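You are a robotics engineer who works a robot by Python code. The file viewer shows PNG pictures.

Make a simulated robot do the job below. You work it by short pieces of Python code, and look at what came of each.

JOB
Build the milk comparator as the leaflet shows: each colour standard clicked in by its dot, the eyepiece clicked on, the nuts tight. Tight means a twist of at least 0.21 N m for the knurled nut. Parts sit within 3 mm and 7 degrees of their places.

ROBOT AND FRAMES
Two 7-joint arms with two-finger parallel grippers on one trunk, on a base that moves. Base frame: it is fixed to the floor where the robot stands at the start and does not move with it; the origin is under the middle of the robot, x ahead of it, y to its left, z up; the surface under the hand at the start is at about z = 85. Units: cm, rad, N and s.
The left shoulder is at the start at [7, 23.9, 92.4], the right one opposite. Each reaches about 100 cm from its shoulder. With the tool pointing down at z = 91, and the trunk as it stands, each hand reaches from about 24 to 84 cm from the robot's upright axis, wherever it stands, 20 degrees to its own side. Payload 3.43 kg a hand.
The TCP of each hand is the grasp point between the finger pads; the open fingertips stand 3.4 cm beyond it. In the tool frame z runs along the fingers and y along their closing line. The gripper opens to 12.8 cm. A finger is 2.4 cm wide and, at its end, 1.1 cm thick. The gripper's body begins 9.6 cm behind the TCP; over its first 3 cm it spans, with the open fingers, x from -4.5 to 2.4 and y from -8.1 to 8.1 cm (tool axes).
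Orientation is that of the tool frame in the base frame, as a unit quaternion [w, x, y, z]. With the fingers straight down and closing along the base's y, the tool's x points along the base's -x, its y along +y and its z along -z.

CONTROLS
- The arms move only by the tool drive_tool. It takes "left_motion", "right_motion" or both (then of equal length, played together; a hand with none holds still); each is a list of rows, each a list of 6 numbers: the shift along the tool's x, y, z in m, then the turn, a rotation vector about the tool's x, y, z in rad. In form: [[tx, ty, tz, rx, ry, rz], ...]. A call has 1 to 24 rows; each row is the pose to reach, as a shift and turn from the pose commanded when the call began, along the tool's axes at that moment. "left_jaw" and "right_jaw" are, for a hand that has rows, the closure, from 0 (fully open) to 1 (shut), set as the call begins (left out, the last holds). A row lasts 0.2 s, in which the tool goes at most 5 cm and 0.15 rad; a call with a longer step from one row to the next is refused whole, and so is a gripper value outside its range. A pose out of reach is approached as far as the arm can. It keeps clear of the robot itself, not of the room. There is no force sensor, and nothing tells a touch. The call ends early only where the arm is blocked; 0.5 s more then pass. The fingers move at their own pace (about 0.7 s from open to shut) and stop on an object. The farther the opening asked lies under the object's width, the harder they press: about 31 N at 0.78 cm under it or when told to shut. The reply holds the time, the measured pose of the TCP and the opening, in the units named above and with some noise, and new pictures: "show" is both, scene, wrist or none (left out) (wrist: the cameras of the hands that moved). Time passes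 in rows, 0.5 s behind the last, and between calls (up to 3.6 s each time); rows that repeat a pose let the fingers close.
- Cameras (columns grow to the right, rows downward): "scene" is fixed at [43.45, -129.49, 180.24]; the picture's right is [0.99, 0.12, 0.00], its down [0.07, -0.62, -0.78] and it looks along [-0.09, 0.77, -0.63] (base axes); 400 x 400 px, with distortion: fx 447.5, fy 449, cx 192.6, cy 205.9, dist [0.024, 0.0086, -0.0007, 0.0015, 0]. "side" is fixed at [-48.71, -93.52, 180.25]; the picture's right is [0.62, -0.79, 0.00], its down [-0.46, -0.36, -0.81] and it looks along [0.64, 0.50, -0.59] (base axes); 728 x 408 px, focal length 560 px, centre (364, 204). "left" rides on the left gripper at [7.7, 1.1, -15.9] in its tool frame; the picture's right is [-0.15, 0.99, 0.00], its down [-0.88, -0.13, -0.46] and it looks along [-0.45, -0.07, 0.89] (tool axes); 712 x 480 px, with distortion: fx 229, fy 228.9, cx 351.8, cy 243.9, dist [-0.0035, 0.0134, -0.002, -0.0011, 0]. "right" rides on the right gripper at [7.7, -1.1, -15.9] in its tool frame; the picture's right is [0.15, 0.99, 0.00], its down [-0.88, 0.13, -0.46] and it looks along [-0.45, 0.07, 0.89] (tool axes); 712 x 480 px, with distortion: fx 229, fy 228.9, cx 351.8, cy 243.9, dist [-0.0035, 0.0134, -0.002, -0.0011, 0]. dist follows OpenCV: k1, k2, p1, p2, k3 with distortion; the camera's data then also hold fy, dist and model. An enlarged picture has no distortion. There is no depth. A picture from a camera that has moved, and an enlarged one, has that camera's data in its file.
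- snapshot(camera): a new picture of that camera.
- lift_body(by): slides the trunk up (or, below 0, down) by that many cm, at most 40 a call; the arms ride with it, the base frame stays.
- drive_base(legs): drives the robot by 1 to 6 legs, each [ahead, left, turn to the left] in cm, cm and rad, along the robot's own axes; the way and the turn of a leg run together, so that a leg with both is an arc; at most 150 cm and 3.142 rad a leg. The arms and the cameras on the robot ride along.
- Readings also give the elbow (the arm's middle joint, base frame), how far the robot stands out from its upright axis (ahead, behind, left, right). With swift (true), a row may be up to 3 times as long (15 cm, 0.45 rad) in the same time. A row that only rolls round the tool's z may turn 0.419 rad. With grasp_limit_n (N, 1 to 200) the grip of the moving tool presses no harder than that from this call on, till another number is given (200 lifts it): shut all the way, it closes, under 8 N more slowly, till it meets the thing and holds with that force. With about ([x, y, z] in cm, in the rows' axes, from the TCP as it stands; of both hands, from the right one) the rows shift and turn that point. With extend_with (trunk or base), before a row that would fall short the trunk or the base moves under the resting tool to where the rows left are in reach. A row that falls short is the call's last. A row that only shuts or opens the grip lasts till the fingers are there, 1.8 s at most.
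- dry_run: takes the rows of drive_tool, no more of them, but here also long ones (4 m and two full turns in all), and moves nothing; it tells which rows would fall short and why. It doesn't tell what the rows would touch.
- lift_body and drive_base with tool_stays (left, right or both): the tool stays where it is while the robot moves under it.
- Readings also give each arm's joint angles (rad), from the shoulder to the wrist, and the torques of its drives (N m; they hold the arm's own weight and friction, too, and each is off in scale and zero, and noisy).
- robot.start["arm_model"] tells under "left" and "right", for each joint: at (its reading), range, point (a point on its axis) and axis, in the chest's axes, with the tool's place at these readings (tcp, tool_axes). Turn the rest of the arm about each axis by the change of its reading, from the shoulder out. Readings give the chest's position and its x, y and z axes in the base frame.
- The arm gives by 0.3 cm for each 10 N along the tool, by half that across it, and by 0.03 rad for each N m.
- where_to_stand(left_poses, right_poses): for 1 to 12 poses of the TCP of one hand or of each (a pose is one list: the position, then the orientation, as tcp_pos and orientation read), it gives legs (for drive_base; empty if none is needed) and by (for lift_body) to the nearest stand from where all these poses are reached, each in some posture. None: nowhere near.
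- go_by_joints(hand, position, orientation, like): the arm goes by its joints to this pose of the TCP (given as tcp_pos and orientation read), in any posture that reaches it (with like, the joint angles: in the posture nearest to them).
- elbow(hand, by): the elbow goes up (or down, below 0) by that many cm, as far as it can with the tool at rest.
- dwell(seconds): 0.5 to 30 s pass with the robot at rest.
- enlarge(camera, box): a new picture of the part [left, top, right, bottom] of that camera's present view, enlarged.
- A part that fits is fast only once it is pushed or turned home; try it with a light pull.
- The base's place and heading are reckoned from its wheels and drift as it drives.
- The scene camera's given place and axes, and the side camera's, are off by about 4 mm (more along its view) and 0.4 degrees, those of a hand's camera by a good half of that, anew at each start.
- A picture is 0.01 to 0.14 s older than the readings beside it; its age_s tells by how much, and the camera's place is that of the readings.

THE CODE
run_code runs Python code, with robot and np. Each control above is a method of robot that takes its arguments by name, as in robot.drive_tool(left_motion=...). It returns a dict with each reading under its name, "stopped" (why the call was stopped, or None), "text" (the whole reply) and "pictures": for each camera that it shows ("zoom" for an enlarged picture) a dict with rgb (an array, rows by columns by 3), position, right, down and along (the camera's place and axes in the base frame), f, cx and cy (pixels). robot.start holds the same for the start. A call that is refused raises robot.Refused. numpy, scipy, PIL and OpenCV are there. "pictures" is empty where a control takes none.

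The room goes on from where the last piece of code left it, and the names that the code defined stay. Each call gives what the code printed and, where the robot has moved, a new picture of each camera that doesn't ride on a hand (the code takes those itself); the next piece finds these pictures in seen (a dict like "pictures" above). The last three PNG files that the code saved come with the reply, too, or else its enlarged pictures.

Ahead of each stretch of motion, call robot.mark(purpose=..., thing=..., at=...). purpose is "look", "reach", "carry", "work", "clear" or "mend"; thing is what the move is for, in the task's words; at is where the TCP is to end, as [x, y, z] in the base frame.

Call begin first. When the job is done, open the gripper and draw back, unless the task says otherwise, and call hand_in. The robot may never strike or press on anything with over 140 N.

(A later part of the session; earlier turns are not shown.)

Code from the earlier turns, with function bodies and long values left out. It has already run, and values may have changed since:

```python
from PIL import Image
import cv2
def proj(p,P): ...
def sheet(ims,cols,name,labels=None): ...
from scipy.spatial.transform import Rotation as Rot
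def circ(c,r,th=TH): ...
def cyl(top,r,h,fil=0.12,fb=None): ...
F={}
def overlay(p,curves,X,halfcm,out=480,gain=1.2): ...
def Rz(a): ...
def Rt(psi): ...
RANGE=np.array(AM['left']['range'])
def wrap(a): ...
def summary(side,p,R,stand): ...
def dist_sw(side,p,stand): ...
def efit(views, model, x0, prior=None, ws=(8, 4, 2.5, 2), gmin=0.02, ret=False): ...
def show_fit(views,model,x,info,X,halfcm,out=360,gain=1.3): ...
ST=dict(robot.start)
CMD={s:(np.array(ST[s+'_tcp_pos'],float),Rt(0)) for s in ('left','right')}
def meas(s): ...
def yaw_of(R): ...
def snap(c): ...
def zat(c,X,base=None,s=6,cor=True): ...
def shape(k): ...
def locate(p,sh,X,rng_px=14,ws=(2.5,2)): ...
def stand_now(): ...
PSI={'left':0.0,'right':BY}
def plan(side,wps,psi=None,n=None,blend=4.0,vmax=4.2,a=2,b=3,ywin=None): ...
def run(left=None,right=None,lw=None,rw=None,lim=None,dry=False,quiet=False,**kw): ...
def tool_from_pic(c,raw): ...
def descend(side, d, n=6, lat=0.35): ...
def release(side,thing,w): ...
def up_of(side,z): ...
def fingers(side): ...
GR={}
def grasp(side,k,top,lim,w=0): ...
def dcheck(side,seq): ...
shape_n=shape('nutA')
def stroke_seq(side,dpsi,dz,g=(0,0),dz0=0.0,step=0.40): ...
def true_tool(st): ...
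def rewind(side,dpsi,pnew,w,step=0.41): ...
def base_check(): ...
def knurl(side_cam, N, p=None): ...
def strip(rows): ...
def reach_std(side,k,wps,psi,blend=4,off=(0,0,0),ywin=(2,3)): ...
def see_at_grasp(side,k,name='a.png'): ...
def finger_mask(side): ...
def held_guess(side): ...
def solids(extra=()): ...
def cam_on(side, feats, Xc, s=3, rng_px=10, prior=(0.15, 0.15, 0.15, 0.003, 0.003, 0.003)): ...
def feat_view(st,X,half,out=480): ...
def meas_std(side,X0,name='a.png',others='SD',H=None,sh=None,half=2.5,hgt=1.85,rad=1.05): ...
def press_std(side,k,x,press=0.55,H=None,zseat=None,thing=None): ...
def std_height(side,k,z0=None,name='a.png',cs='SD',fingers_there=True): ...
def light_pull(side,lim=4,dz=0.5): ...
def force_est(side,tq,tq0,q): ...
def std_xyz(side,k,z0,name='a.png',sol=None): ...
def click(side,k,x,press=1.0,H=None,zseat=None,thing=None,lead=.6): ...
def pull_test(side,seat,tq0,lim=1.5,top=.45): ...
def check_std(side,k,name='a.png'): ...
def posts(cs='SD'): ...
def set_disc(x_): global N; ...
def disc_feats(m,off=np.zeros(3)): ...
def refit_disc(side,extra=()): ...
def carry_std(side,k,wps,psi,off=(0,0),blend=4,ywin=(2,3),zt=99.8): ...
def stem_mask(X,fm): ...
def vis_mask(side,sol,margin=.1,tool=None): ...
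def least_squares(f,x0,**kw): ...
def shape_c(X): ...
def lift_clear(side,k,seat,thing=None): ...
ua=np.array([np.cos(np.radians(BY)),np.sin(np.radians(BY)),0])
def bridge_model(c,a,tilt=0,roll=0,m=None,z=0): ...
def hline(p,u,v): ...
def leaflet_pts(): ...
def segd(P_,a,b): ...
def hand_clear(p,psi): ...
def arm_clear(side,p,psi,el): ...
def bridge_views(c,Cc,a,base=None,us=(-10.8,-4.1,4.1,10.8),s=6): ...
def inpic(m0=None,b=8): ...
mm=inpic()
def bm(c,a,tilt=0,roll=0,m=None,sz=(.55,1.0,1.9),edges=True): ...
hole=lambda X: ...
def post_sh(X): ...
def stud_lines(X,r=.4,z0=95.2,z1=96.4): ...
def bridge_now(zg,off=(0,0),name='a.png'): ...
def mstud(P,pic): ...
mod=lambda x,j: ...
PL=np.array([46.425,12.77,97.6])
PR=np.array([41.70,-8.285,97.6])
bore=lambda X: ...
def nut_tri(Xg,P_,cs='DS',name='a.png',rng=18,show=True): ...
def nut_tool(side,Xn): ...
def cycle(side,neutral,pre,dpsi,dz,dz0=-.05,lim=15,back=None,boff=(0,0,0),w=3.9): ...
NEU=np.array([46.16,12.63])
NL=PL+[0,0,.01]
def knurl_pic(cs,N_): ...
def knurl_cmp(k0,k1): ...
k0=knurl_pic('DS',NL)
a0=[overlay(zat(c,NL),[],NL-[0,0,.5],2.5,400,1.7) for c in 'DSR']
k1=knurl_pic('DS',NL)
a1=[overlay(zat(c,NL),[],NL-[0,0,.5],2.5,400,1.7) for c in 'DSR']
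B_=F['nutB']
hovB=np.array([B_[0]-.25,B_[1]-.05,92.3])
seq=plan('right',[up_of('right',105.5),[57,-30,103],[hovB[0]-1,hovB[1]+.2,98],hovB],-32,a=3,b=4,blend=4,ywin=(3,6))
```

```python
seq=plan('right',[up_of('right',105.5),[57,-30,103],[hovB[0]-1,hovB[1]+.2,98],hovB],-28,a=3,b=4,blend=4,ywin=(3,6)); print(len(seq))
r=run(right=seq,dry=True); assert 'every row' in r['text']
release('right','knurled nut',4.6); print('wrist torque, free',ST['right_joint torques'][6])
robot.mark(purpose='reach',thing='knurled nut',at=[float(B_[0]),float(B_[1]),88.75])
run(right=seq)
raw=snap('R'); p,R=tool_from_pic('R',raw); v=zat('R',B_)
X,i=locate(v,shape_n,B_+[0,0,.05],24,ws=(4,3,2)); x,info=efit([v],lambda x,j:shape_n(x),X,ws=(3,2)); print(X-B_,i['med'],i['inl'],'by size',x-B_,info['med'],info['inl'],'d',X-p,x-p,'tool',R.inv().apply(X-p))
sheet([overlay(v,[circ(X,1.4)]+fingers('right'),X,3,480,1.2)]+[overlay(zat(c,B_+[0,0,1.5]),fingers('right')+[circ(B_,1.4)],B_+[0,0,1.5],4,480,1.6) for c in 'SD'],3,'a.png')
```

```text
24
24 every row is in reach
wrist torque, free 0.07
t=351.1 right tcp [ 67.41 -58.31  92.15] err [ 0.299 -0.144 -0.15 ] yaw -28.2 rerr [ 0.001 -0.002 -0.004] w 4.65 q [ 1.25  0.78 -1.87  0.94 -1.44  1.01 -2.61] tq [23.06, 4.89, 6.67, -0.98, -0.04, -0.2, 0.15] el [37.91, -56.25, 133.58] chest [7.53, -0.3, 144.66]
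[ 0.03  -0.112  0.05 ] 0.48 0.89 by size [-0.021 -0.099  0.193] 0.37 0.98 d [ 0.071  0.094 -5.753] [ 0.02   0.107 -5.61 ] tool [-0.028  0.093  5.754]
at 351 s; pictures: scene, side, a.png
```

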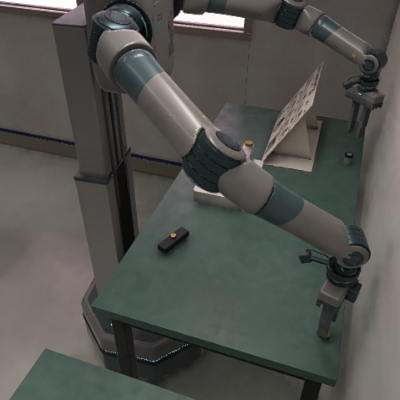

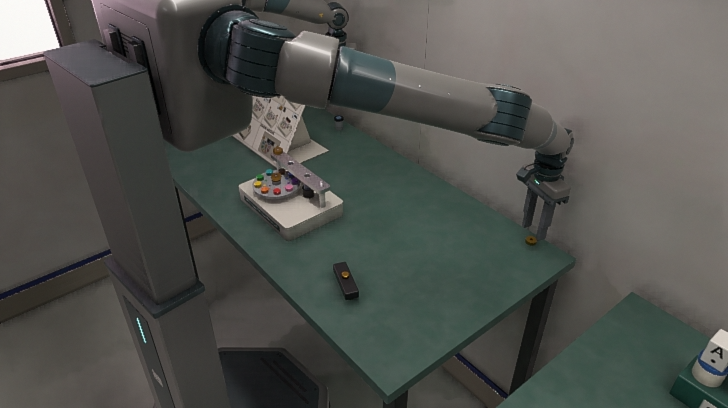

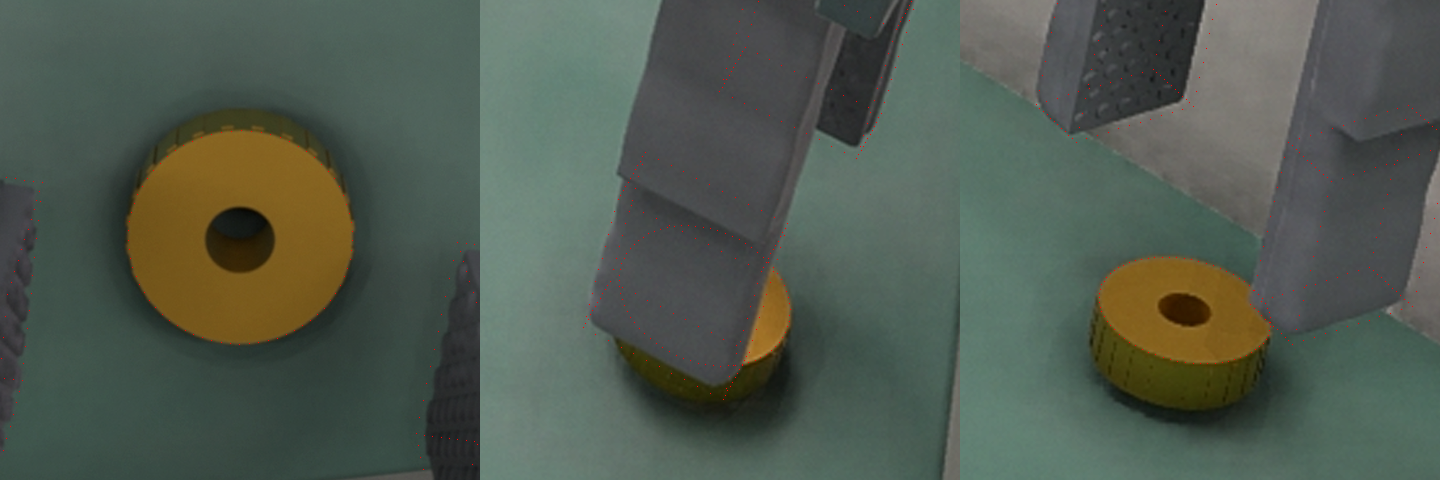

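```python
run(right=descend('right',[.03,.05,-3.42],5))
grasp('right','nutB',B_[2],15)
raw=snap('R'); p,R=tool_from_pic('R',raw); v=zat('R',B_)
X,i=locate(v,shape_n,p+R.apply([0,0,GR['right']['zt']]),20,ws=(4,3,2)); print(R.inv().apply(X-p),i['med'],i['inl'])
sheet([overlay(v,[circ(X,1.4)],X,3,480,1.2)]+[overlay(zat(c,B_+[0,0,.5]),fingers('right')+[circ(B_,1.4)],B_+[0,0,.5],3,480,1.6) for c in 'SD'],3,'a.png')
hov=np.array([PR[0]-.3,PR[1]-.2,102.1]); p0=CMD['right'][0]
seq=plan('right',[p0+[-.8,.2,7],[54,-32,103],[hov[0]+1,hov[1]-2,104],hov],90,a=3,b=4,blend=4,ywin=(3,1)); dcheck('right',seq)
for q,ps_ in seq:
    T2=Rt(ps_).apply([[x,y,0] for x,y in ((-4.5,4),(-4.5,-4),(2.4,6.3),(2.4,-6.3),(-2.4,6.3),(-2.4,-6.3),(10.2,3),(10.2,-3))])+q
    print(q.round(1),round(ps_,1),round(86.3-(T2[:,:2]@ua[:2]).max(),1))
r=run(right=seq,dry=True)
```

```text
t=353.2 right tcp [ 67.37 -58.02  88.9 ] err [0.229 0.096 0.02 ] yaw -28.2 rerr [-0.    -0.002 -0.004] w 4.65 q [ 1.18  0.73 -1.85  0.84 -1.43  0.97 -2.66] tq [24.08, 5.98, 6.12, -1.0, -0.06, -0.17, 0.14] el [38.61, -54.47, 130.97] chest [7.54, -0.28, 144.66]
t=354.5 right tcp [ 67.39 -58.07  88.88] err [0.249 0.046 0.   ] yaw -28.4 rerr [ 0.005  0.005 -0.007] w 2.67 q [ 1.18  0.73 -1.84  0.83 -1.42  0.98 -2.67] tq [23.89, 6.04, 6.62, -1.27, 0.01, -0.08, 0.09] el [38.78, -54.37, 131.03] chest [7.55, -0.29, 144.66]
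grip nutB top at tool z 2.48 [88.9  88.96 88.88 88.84] w 2.67
[-0.174  0.08   2.483] 0.79 0.57
right rows 20 shoulder-wrist 38.4 71.9
[ 67.  -58.1  89.8] -28.0 2.8
[ 66.8 -58.   91.7] -28.0 3.0
[ 66.2 -57.3  94.4] -28.0 3.7
[ 64.8 -54.7  96.6] -24.1 5.9
[ 63.2 -51.4  97.7] -16.2 8.6
[ 61.7 -48.1  98.6] -8.3 10.8
[ 60.1 -44.8  99.5] -0.5 12.6
[ 58.5 -41.4 100.4] 7.4 14.5
[ 56.9 -38.1 101.3] 15.3 16.6
[ 55.3 -34.8 102.2] 23.1 18.7
[ 53.7 -31.5 102.8] 31.0 21.0
[ 51.9 -28.1 103.2] 38.9 23.1
[ 50.1 -24.8 103.3] 46.7 25.3
[ 48.3 -21.4 103.5] 54.6 27.7
[ 46.5 -18.1 103.6] 62.5 30.2
[ 44.7 -14.8 103.8] 70.3 32.9
[ 43.3 -12.1 103.8] 78.2 35.1
[ 42.2 -10.1 103.4] 86.1 36.3
[ 41.7  -9.  102.6] 90.0 37.0
[ 41.4  -8.5 102.1] 90.0 37.4
20 every row is in reach
at 355 s; pictures: scene, side, a.png
```

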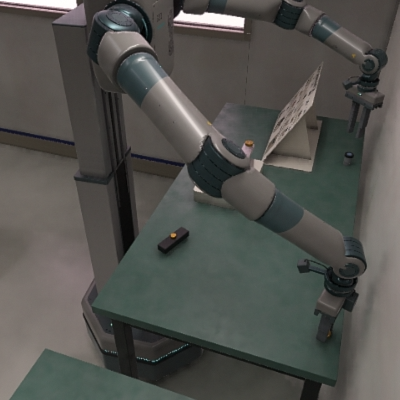

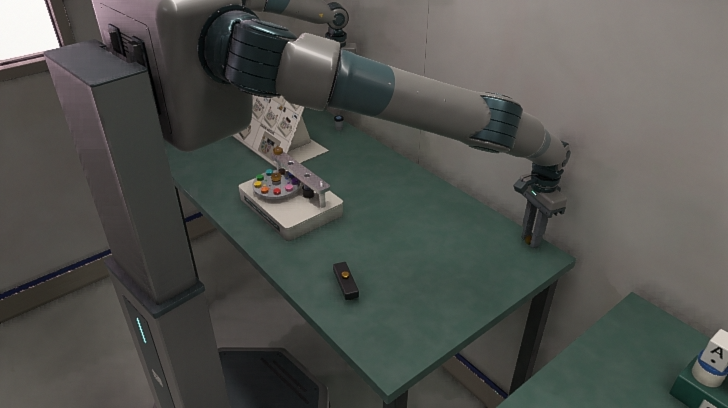

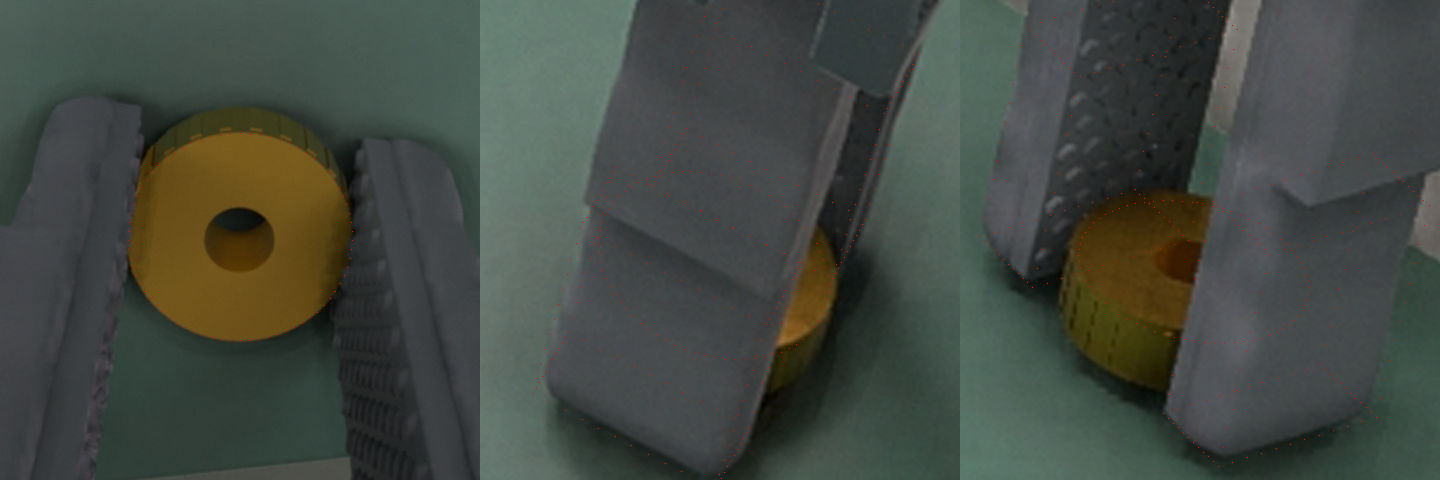

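```python
hov=np.array([PR[0]-.33,PR[1]-.3,102.1])
seq=plan('right',[p0+[-.8,.2,7],[54,-32,103],[hov[0]+1,hov[1]-2,104],hov],70,a=3,b=4,blend=4,ywin=(3,1)); dcheck('right',seq)
r=run(right=seq,dry=True); assert 'every row' in r['text']
robot.mark(purpose='carry',thing='knurled nut',at=[float(PR[0]),float(PR[1]),100.4])
run(right=seq)
Xg=held_guess('right'); print(Xg,Xg-PR)
Xn=nut_tri(Xg,PR)
```

```text
right rows 19 shoulder-wrist 38.4 71.9
19 every row is in reach
t=359.4 right tcp [ 41.8   -8.54 102.15] err [0.43  0.045 0.05 ] yaw 69.9 rerr [ 0.002  0.001 -0.002] w 2.66 q [ 1.42  0.29 -2.06  2.27 -2.04  1.27 -2.4 ] tq [20.25, 0.16, 7.81, 3.38, -0.04, -0.2, 0.06] el [50.76, -39.2, 137.15] chest [7.57, -0.05, 144.88]
[41.841 -8.538 99.632] [ 0.141 -0.253  2.032]
  D [0.173 0.052 2.032] 0.07 1.0
  S [0.009 0.078 2.032] 0.2 1.0
nut [41.714 -8.386 99.764] [ 0.014 -0.101  2.164] [0.01, 0.01]
at 359 s; pictures: scene, side, a.png
```

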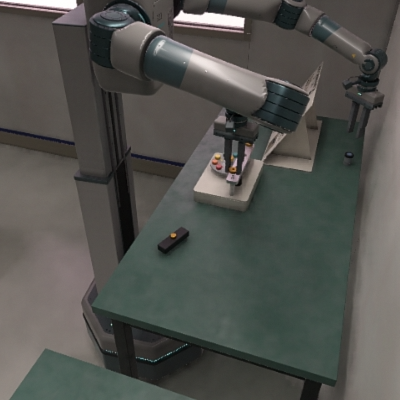

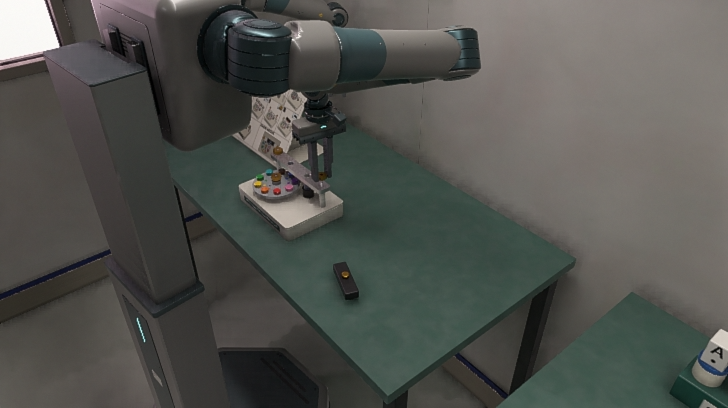

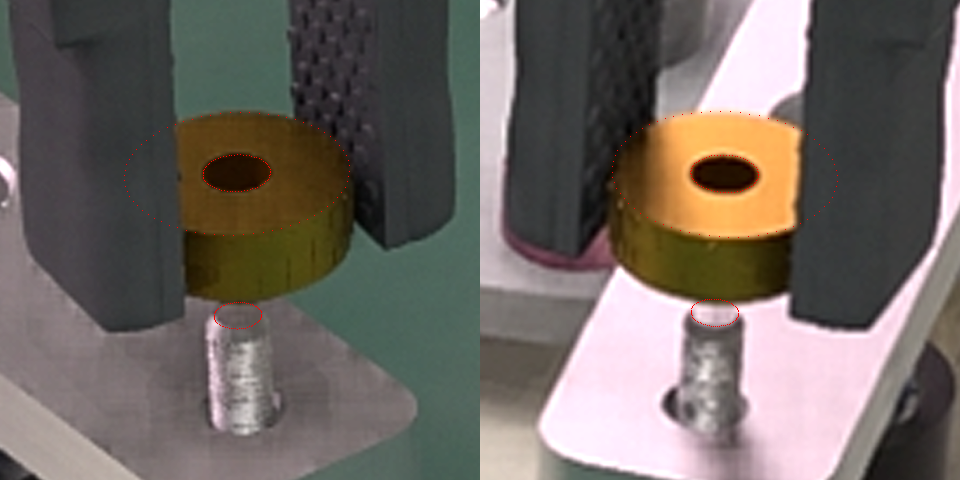

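```python
tq0=np.array(ST['right_joint torques']); p0=CMD['right'][0].copy(); ps=PSI['right']; d=np.array([-.014,.09,0])
run(right=[(p0+d*min(1,.7+.3*i)+[0,0,z],ps) for i,z in enumerate((-.25,-.55,-.85,-1.2,-1.5,-1.70))])
print(force_est('right',ST['right_joint torques'],tq0,ST['right_joint angles']).round(1))
Xn=nut_tri(PR+[0,0,.5],PR,rng=12); g,R=nut_tool('right',Xn)
```

```text
t=360.9 right tcp [ 41.77  -8.49 100.54] err [0.414 0.005 0.14 ] yaw 69.9 rerr [ 0.     0.    -0.002] w 2.67 q [ 1.4   0.28 -2.07  2.24 -2.07  1.26 -2.4 ] tq [19.28, 0.36, 6.93, 3.51, 0.12, -0.17, 0.12] el [50.59, -39.22, 135.96] chest [7.56, -0.03, 144.89]
[0.6 0.5 2.1]
  D [0.007 0.013 0.5  ] 0.15 1.0
  S [-0.003 -0.022  0.5  ] 0.19 1.0
nut [41.699 -8.283 98.096] [-0.001  0.002  0.496] [0.011, 0.011]
nut in tool [-0.151  0.074  2.45 ] 0.68 0.69 by size [-0.132  0.073  2.403] 0.71 base shift [-0.026  0.173 -2.45 ] z cmd-top 2.303544024585534
at 361 s; pictures: scene, side, a.png
```

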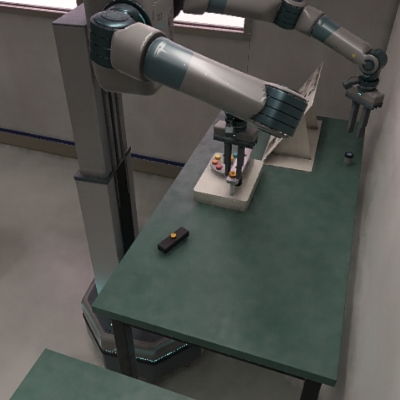

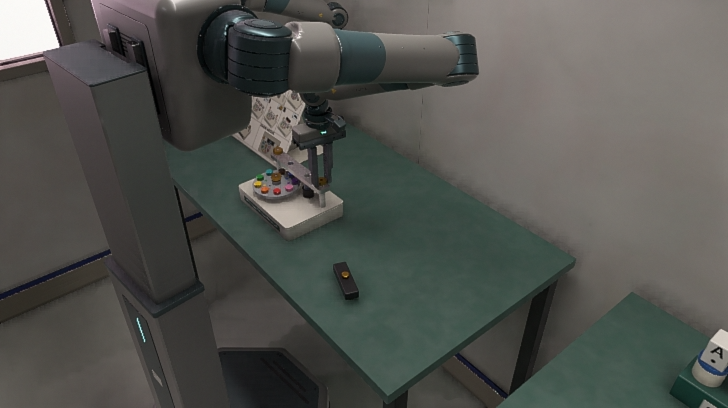

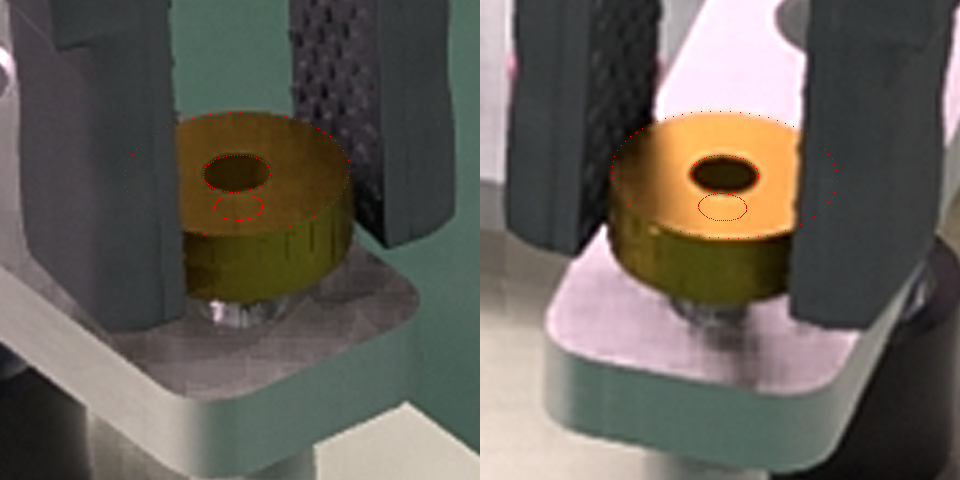

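```python
gq=(-.12,0); NEU2=(CMD['right'][0]+Rt(PSI['right']).apply([gq[0],gq[1],0]))[:2]; print(NEU2)
s1=stroke_seq('right',-305,-.106,g=gq,dz0=-.05); r=run(right=s1,dry=True); assert 'every row' in r['text']
robot.mark(purpose='work',thing='knurled nut',at=[float(PR[0]),float(PR[1]),100.0])
run(right=s1); print(force_est('right',ST['right_joint torques'],tq0,ST['right_joint angles']).round(1))
assert abs(ST['right_joint torques'][6]-.1)<.15
rewind('right',328,[NEU2[0]-.02,NEU2[1]+.08,CMD['right'][0][2]+.04],3.9)
Xn=nut_tri(PR+[0,0,.39],PR,rng=4); g,R=nut_tool('right',Xn)
```

```text
[41.397 -8.382]
15 every row is in reach
t=364.4 right tcp [ 41.79  -8.51 100.38] err [ 0.324 -0.029  0.136] yaw 124.8 rerr [ 0.008  0.003 -0.003] w 2.66 q [ 0.78  0.39 -1.4   2.24 -2.26  1.86  2.52] tq [15.14, 1.18, 6.09, 3.85, -0.2, -0.12, 0.13] el [38.11, -41.35, 116.57] chest [7.41, -0.05, 145.05]
[0.5 0.1 5.8]
t=368.4 right tcp [ 41.83  -8.31 100.24] err [ 0.453 -0.008 -0.044] yaw 92.9 rerr [ 0.006  0.003 -0.001] w 3.87 q [ 1.67  0.04 -2.43  2.22 -2.1   0.85 -2.55] tq [20.64, 0.02, 6.43, 2.15, 0.07, -0.04, 0.14] el [53.58, -29.87, 147.06] chest [7.51, -0.08, 145.6]
  D [0.027 0.02  0.39 ] 0.15 0.9
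  S [ 0.006 -0.033  0.39 ] 0.16 1.0
nut [41.71  -8.287 97.988] [ 0.01  -0.002  0.388] [0.017, 0.017]
nut in tool [-0.012  0.08   2.267] 0.74 0.64 by size [-0.038  0.086  2.329] 0.8 base shift [-0.09   0.019 -2.266] z cmd-top 2.2955427642987587
at 368 s; pictures: scene, side, a.png
```

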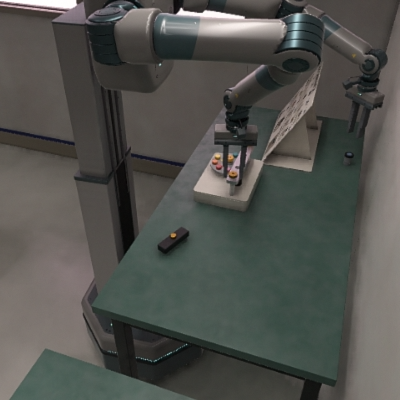

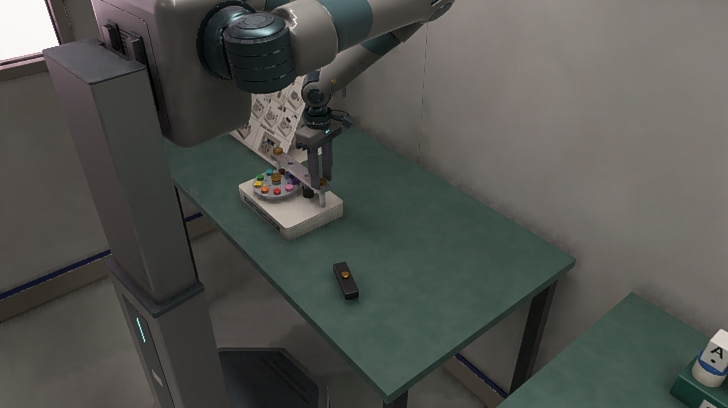

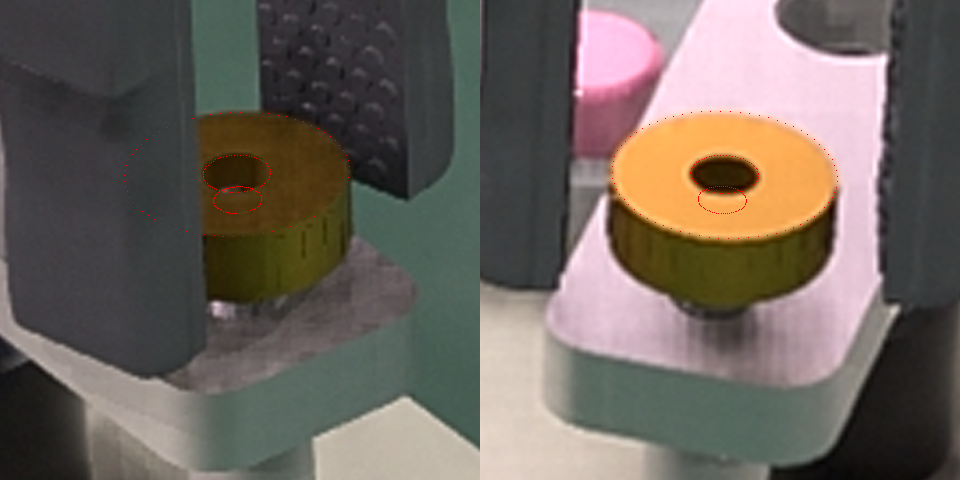

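```python
NEU2=np.array([41.40,-8.36])
cycle('right',NEU2,[0,0,0],-335,-.116,dz0=-.03,back=335,boff=(-.04,.06,.05))
Xn=nut_tri(PR+[0,0,.275],PR,rng=0); g,R=nut_tool('right',Xn)
```

```text
t=372.8 right tcp [ 41.79  -8.35 100.14] err [0.39  0.01  0.002] yaw 117.6 rerr [ 0.005  0.004 -0.007] w 2.66 q [ 0.73  0.38 -1.36  2.22 -2.3   1.89  2.6 ] tq [17.05, 1.42, 7.89, 3.68, -1.07, 0.28, 0.13] el [37.21, -40.96, 115.63] chest [7.39, 0.06, 145.44]
  tq7 0.17 0.13 yaw lag -0.0073 F [-2.6  0.2 -1. ]
t=377.0 right tcp [ 41.78  -8.35 100.13] err [ 0.42  -0.05  -0.058] yaw 93.1 rerr [0.003 0.006 0.001] w 3.87 q [ 1.68  0.04 -2.43  2.23 -2.1   0.85 -2.54] tq [20.49, -0.05, 6.47, 2.01, 0.09, -0.07, 0.12] el [53.55, -29.11, 147.52] chest [7.52, -0.22, 145.36]
  D [0.015 0.012 0.275] 0.21 1.0
  S [ 0.002 -0.037  0.275] 0.14 1.0
nut [41.705 -8.288 97.869] [ 0.005 -0.003  0.269] [0.015, 0.015]
nut in tool [-0.07   0.021  2.442] 0.71 0.72 by size [-0.042  0.014  2.377] 0.62 base shift [-0.038  0.072 -2.441] z cmd-top 2.318567587931227
at 377 s; pictures: scene, side, a.png
```

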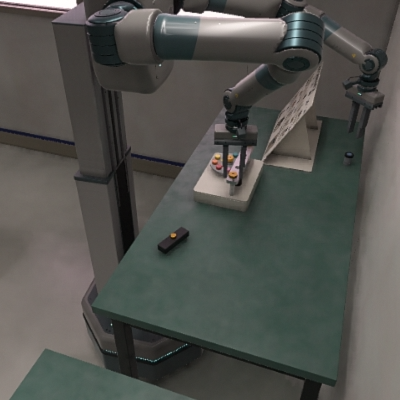

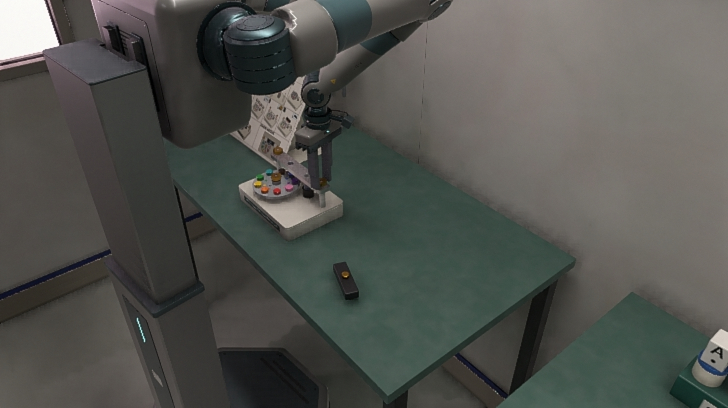

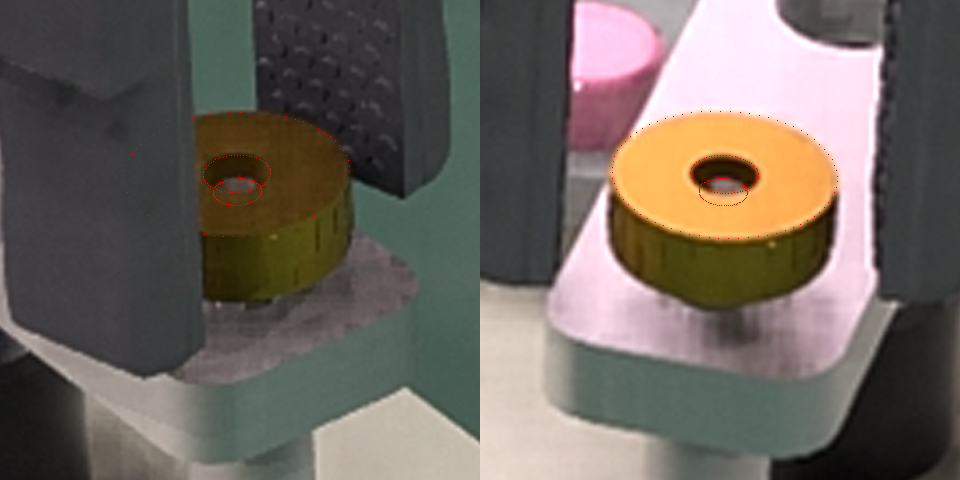

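```python
cycle('right',NEU2,[0,.02,0],-335,-.116,dz0=-.04,back=335,boff=(-.04,.07,.04))
Xn=nut_tri(PR+[0,0,.16],PR,rng=0); g,R=nut_tool('right',Xn)
assert abs(Xn[2]-97.76)<.05 and np.abs(g[:2]-[-.02,.055]).max()<.2
pre=R.apply([g[0]+.03,g[1]-.055,0])*.7; pre[2]=0
cycle('right',NEU2,pre,-335,-.116,dz0=-.04,back=330,boff=(-.04,.07,.05))
Xn=nut_tri(PR+[0,0,.05],PR,rng=0); g,R=nut_tool('right',Xn)
```

```text
t=381.9 right tcp [ 41.78  -8.34 100.09] err [0.38  0.02  0.058] yaw 117.6 rerr [ 0.005  0.004 -0.006] w 2.64 q [ 0.73  0.38 -1.36  2.22 -2.3   1.88  2.6 ] tq [17.11, 1.73, 7.9, 3.61, -0.89, 0.35, 0.15] el [36.59, -41.12, 115.43] chest [7.51, -0.06, 145.56]
  tq7 0.02 0.15 yaw lag -0.0063 F [-1.5  2.8 -0.8]
t=386.1 right tcp [ 41.72  -8.26 100.04] err [ 0.36   0.03  -0.032] yaw 93.2 rerr [0.006 0.006 0.003] w 3.84 q [ 1.69  0.03 -2.44  2.23 -2.09  0.83 -2.54] tq [21.63, 0.52, 6.25, 2.46, -0.05, -0.08, 0.08] el [53.59, -29.04, 147.65] chest [7.54, -0.13, 145.0]
  D [-0.01   0.025  0.16 ] 0.31 0.99
  S [-0.004 -0.029  0.16 ] 0.05 1.0
nut [41.698 -8.257 97.738] [-0.002  0.028  0.138] [0.014, 0.014]
nut in tool [-0.102  0.015  2.378] 0.79 0.64 by size [-0.07   0.012  2.308] 0.74 base shift [-0.038  0.115 -2.377] z cmd-top 2.33365348952195
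t=391.0 right tcp [41.69 -8.3  99.97] err [0.29  0.06  0.054] yaw 117.7 rerr [ 0.006  0.006 -0.005] w 2.66 q [ 0.71  0.38 -1.33  2.22 -2.3   1.91  2.58] tq [15.76, 3.47, 6.72, 2.95, -0.83, 0.89, 0.16] el [36.76, -40.63, 114.45] chest [7.4, 0.05, 145.09]
  tq7 0.1 0.16 yaw lag -0.0046 F [-0.3  2.7  2.1]
t=395.2 right tcp [41.71 -8.4  99.88] err [ 0.35  -0.11  -0.086] yaw 87.9 rerr [ 0.003  0.003 -0.002] w 3.86 q [ 1.64  0.08 -2.38  2.22 -2.08  0.91 -2.5 ] tq [20.58, -0.29, 6.48, 2.15, -0.05, -0.06, 0.13] el [53.38, -31.09, 145.51] chest [7.64, -0.14, 145.19]
  D [0.015 0.028 0.05 ] 0.17 0.94
  S [-0.007  0.01   0.05 ] 0.12 0.92
nut [41.695 -8.278 97.661] [-0.005  0.007  0.061] [0.007, 0.007]
nut in tool [0.044 0.039 2.256] 0.94 0.52 by size [-0.047  0.053  2.432] 0.7 base shift [-0.054 -0.043 -2.256] z cmd-top 2.305170100902899
at 395 s; pictures: scene, side, a.png
```

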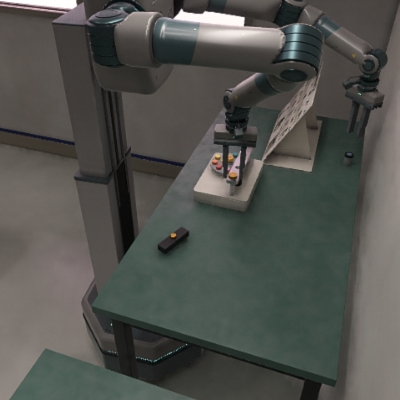

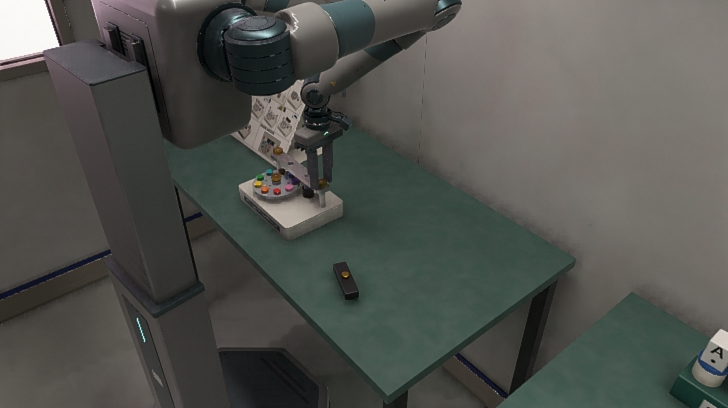

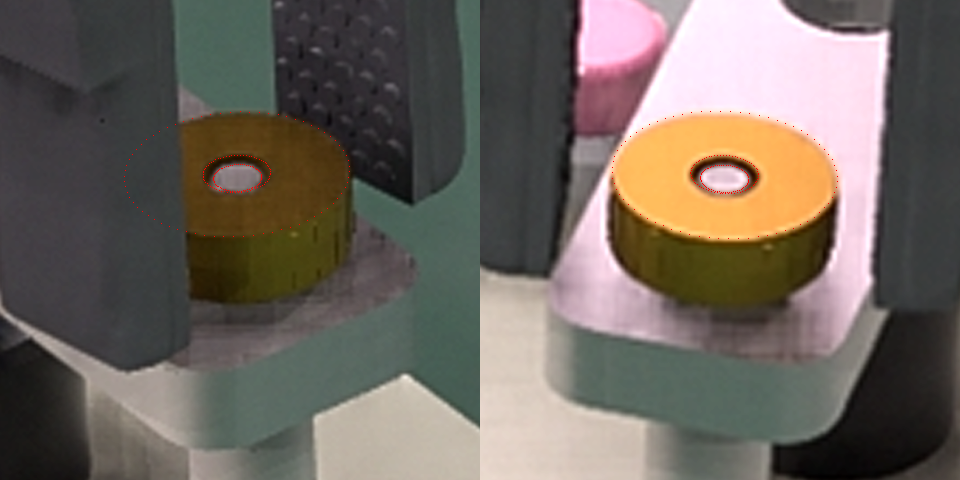

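```python
cycle('right',NEU2,[0,0,0],-208,-.05,dz0=-.03,lim=200)
NR=PR+[0,0,.01]; Xn=nut_tri(NR,PR,rng=0)
```

```text
t=398.5 right tcp [41.57 -8.32 99.93] err [0.17  0.04  0.044] yaw -119.5 rerr [0.005 0.003 0.009] w 2.7 q [ 1.    0.39 -1.65  2.23 -2.18  1.65  0.65] tq [17.23, -0.03, 7.88, 3.38, -0.12, -0.14, 0.41] el [43.14, -42.31, 122.51] chest [7.48, -0.04, 144.86]
  tq7 0.15 0.41 yaw lag 0.0089 F [ 0.3 -1.5 -1.1]
  D [-0.035 -0.122  0.01 ] 0.39 0.83
  S [ 0.007 -0.205  0.01 ] 0.18 0.89
nut [41.709 -8.372 97.551] [ 0.009 -0.087 -0.049] [0.019, 0.019]
at 399 s; pictures: scene, side, a.png
```

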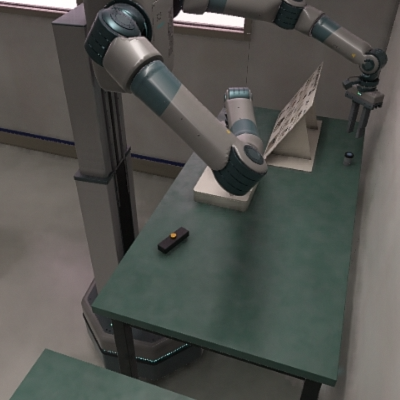

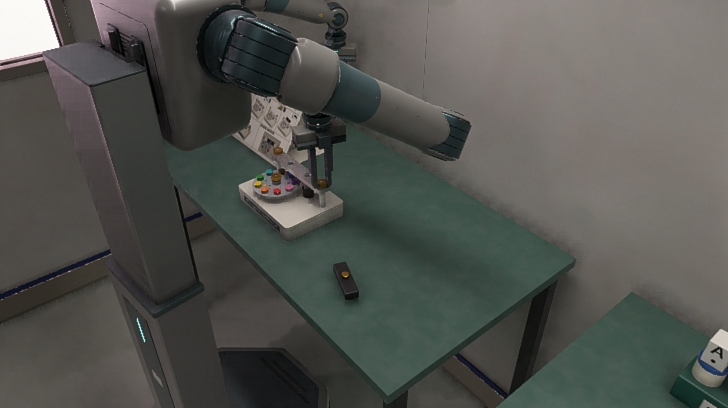

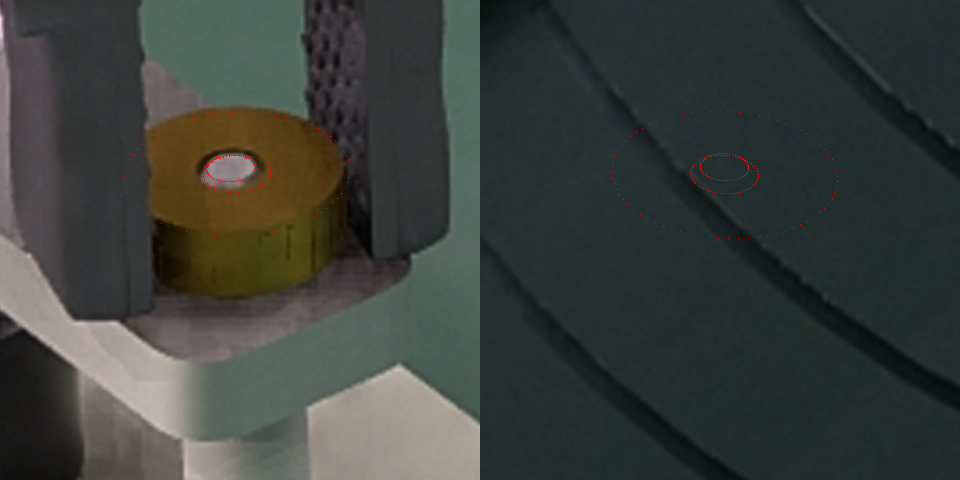

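```python
k0=knurl_pic('D',NR); a0=[overlay(zat(c,NR),[],NR-[0,0,.5],2.5,400,1.7 if c=='D' else 1) for c in 'DR']
run(right=stroke_seq('right',-20,0)); print(ST['right_joint torques'][6],wrap(np.radians(yaw_of(meas('right')[1])-PSI['right'])))
k1=knurl_pic('D',NR); a1=[overlay(zat(c,NR),[],NR-[0,0,.5],2.5,400,1.7 if c=='D' else 1) for c in 'DR']
sheet(a0+a1,4,'a.png'); knurl_cmp(k0,k1)
Bo=F['boss']
sheet([overlay(zat(c,Bo-[0,0,1.5]),[],Bo-[0,0,1.5],7,640,2.0) for c in 'DS'],2,'c.png')
```

```text
t=399.4 right tcp [41.59 -8.32 99.95] err [0.19  0.04  0.064] yaw -139.4 rerr [0.004 0.001 0.011] w 2.66 q [ 0.94  0.4  -1.59  2.23 -2.2   1.7   0.96] tq [16.36, 0.9, 7.34, 4.0, 0.03, -0.06, 0.59] el [42.01, -42.0, 120.98] chest [7.41, -0.04, 144.89]
0.59 0.010513005698973732
at 399 s; pictures: scene, side, a.png, b.png, c.png
```

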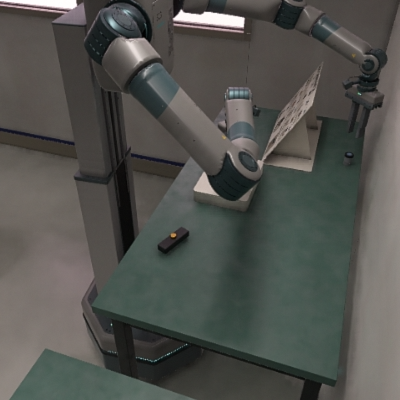

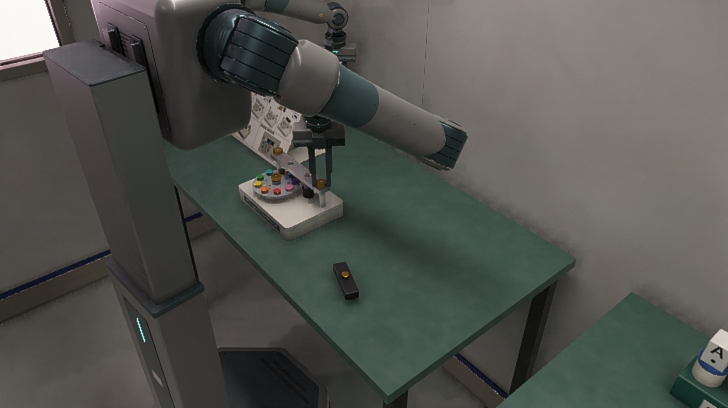

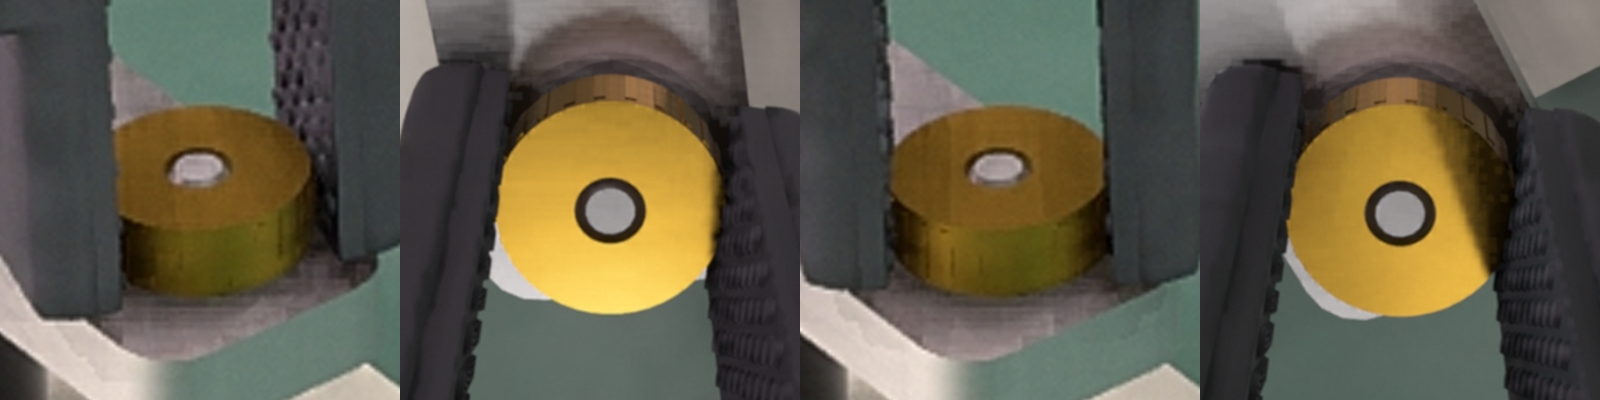

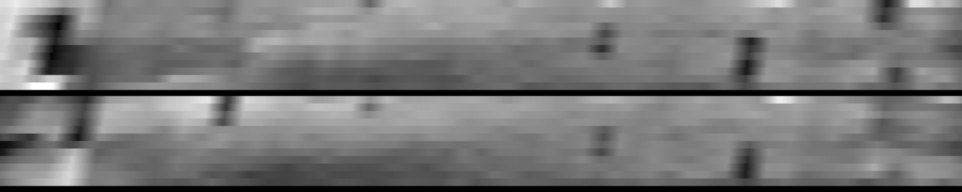

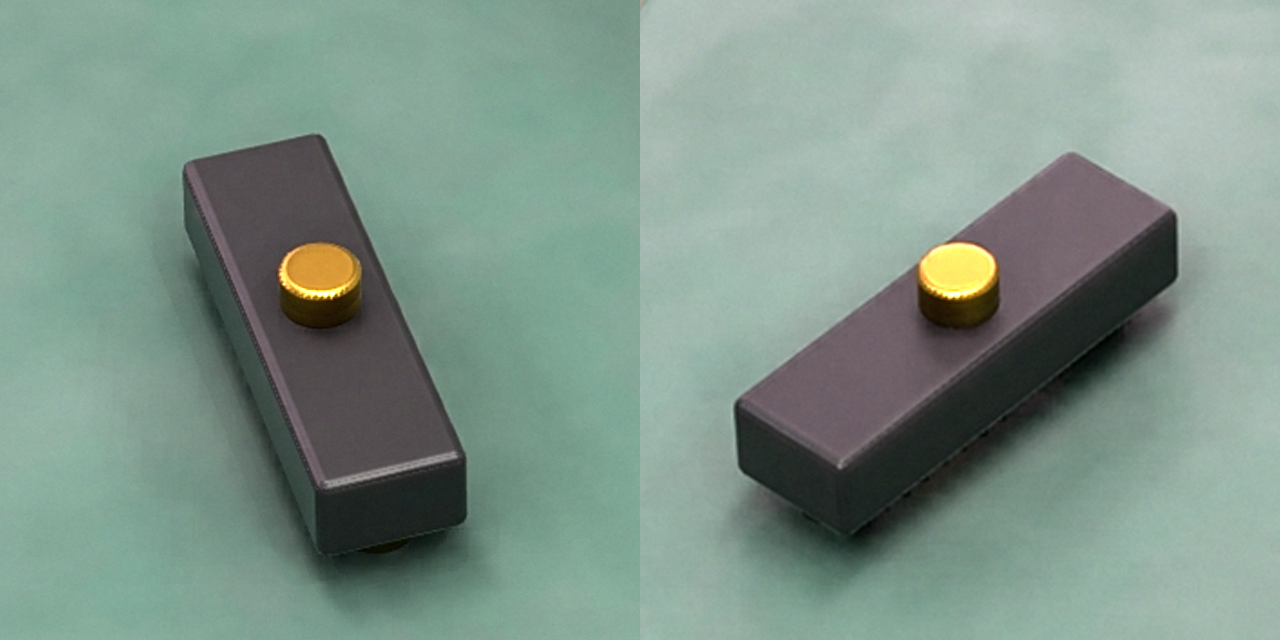

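```python
def rbox(c,a,L,W,H,f=.2,tilt=0,roll=0):
    # c: centre of the top face
    pts=[]; an=np.linspace(0,np.pi/2,5)
    for sx in (-1,1):
        for sy in (-1,1):
            for sz,z0 in ((1,-f),(-1,-H+f)):
                for a1 in an:
                    for a2 in an: pts.append([sx*(L/2-f+f*np.cos(a1)*np.cos(a2)),sy*(W/2-f+f*np.sin(a1)*np.cos(a2)),z0+sz*f*np.sin(a2)])
    return np.array(c)+(Rz(np.radians(a))*Rot.from_rotvec([roll,tilt,0])).apply(pts)
from scipy.spatial import ConvexHull
def hull_lines(pts,pic):
    # index pairs of the long straight pieces of the outline
    uv=proj(pic,pts); h=ConvexHull(uv).vertices
    return [(h[i],h[(i+1)%len(h)]) for i in range(len(h)) if np.linalg.norm(pts[h[i]]-pts[h[(i+1)%len(h)]])>1.2]
def box_feats(pts,prs,m=None):
    o=[]
    for i,j in prs:
        n=20 if np.linalg.norm(pts[i]-pts[j])<4 else 50
        o.append(('line',pts[i]+np.linspace(.08,.92,n)[:,None]*(pts[j]-pts[i]),m))
    return o
vs=[zat(c,Bo-[0,0,1.5]) for c in 'DS']
x0=np.array([25.2,-29.97,87.92,56,10.9,3.2,2.0,1.0,.89])
prs=[hull_lines(rbox(x0[:3],*x0[3:7]),v) for v in vs]
mod=lambda x,j:box_feats(rbox(x[:3],*x[3:7]),prs[j],mm)+[('sil',cyl(x[:3]+[0,0,x[7]],x[8],x[7],.12,.01),None)]
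xp,info=efit(vs,mod,x0,ws=(7,5,3,2,2)); print(xp,info['n'],info['med'],info['inl'])
sheet(show_fit(vs,mod,xp,info,Bo-[0,0,1.5],7,640,2.0),2,'a.png')
for z in (89.8,93,96): print(z,round(dist_sw('right',np.array([xp[0],xp[1],z]),stand_now()),1),summary('right',np.array([xp[0],xp[1],z]),Rt(xp[3]-180),stand_now()))
print(RANGE)
```

```text
[ 25.193 -29.972  87.961  56.173  10.881   3.322   2.193   1.039   0.858] 504 0.15 0.97
89.8 34.8 A n=20 m=0.17 q=[ 0.1  1.  -1.2  2.4 -2.7  1.4  0.2] el=[ 11. -59. 120.] | B n=2 m=0.09 q=[ 2.9  2.3  2.5  2.4 -2.7  1.6 -0.1] el=[  1. -55. 116.]
93 32.0 A n=21 m=0.21 q=[ 0.1  1.  -1.2  2.5 -2.7  1.5  0.2] el=[ 11. -60. 121.] | B n=2 m=0.06 q=[ 2.9  2.3  2.5  2.5 -2.7  1.7 -0.1] el=[  2. -55. 116.]
96 29.4 
[[-1.152  2.967]
 [-0.401  2.566]
 [-2.566  2.566]
 [ 0.035  2.513]
 [-2.862  2.862]
 [-2.007  2.007]
 [-3.002  3.002]]
at 399 s; pictures: a.png
```

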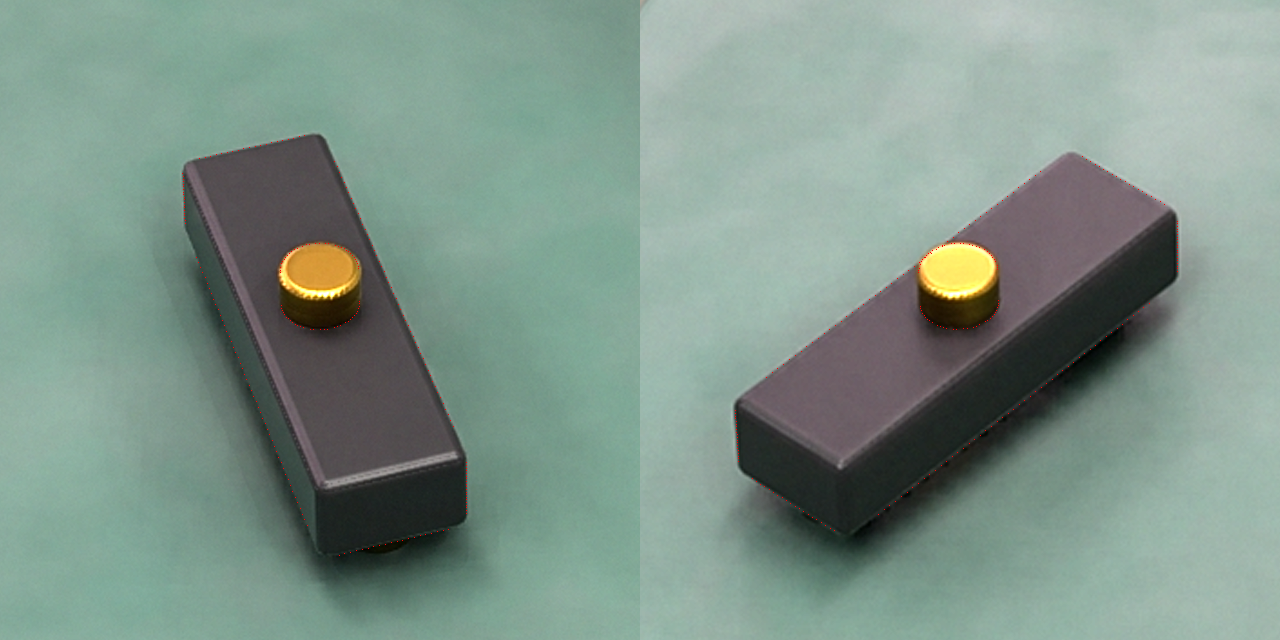

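```python
PC=xp[:3].copy(); PAng=xp[3]; pax=np.array([np.cos(np.radians(PAng)),np.sin(np.radians(PAng)),0])
E=F['eye']; raw=snap('L'); p,R=tool_from_pic('L',raw); v=zat('L',E)
X,i=locate(v,'eye',E,22,ws=(4,3,2)); print('eye',X-E,i['med'],i['inl'],'d',X-p,'reading-cmd',p-CMD['left'][0])
sheet([overlay(v,[f[1] for f in shape('eye')(X)],X,4,480,1.6)]+[overlay(zat(c,E-[0,0,2]),[circ(E,1.68)],E-[0,0,2],4,480,1.9) for c in 'SD'],3,'a.png')
off=np.array([.3,.1,0]); gP=np.array([PC[0],PC[1],89.8])-off; hovP=gP+2.2*pax+[0,0,2.3]
seqR=plan('right',[up_of('right',105),gP+16*pax+[0,0,11],gP+7*pax+[0,0,5.2],hovP],PAng-180,a=3,b=4,blend=3,ywin=(3,2))
for q,ps_ in seqR: print(q.round(1),round(ps_,1),round(dist_sw('right',q,stand_now()),1))
r=run(right=seqR+[(gP+1*pax+[0,0,1],PAng-180),(gP,PAng-180)],dry=True)
```

```text
eye [ 0.069 -0.211  0.   ] 0.19 1.0 d [  0.041  -0.275 -11.496] reading-cmd [ 0.127  0.464 -0.072]
[ 41.4  -8.4 100.8] -140.0 39.9
[ 41.4  -8.4 102.7] -140.0 38.9
[ 39.9 -10.  104. ] -140.0 36.6
[ 37.6 -12.6 102.9] -138.7 34.3
[ 35.2 -15.2 101.6] -136.0 32.4
[ 33.2 -17.8  99.9] -133.3 31.4
[ 31.4 -20.4  98. ] -130.6 31.1
[ 29.6 -23.   96. ] -127.9 31.3
[ 28.2 -25.1  94.4] -125.2 31.8
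[ 27.2 -26.7  93.3] -123.8 32.3
[ 26.5 -27.7  92.5] -123.8 32.7
[ 26.1 -28.2  92.1] -123.8 33.0
14 every row is in reach
at 399 s; pictures: scene, side, a.png
```

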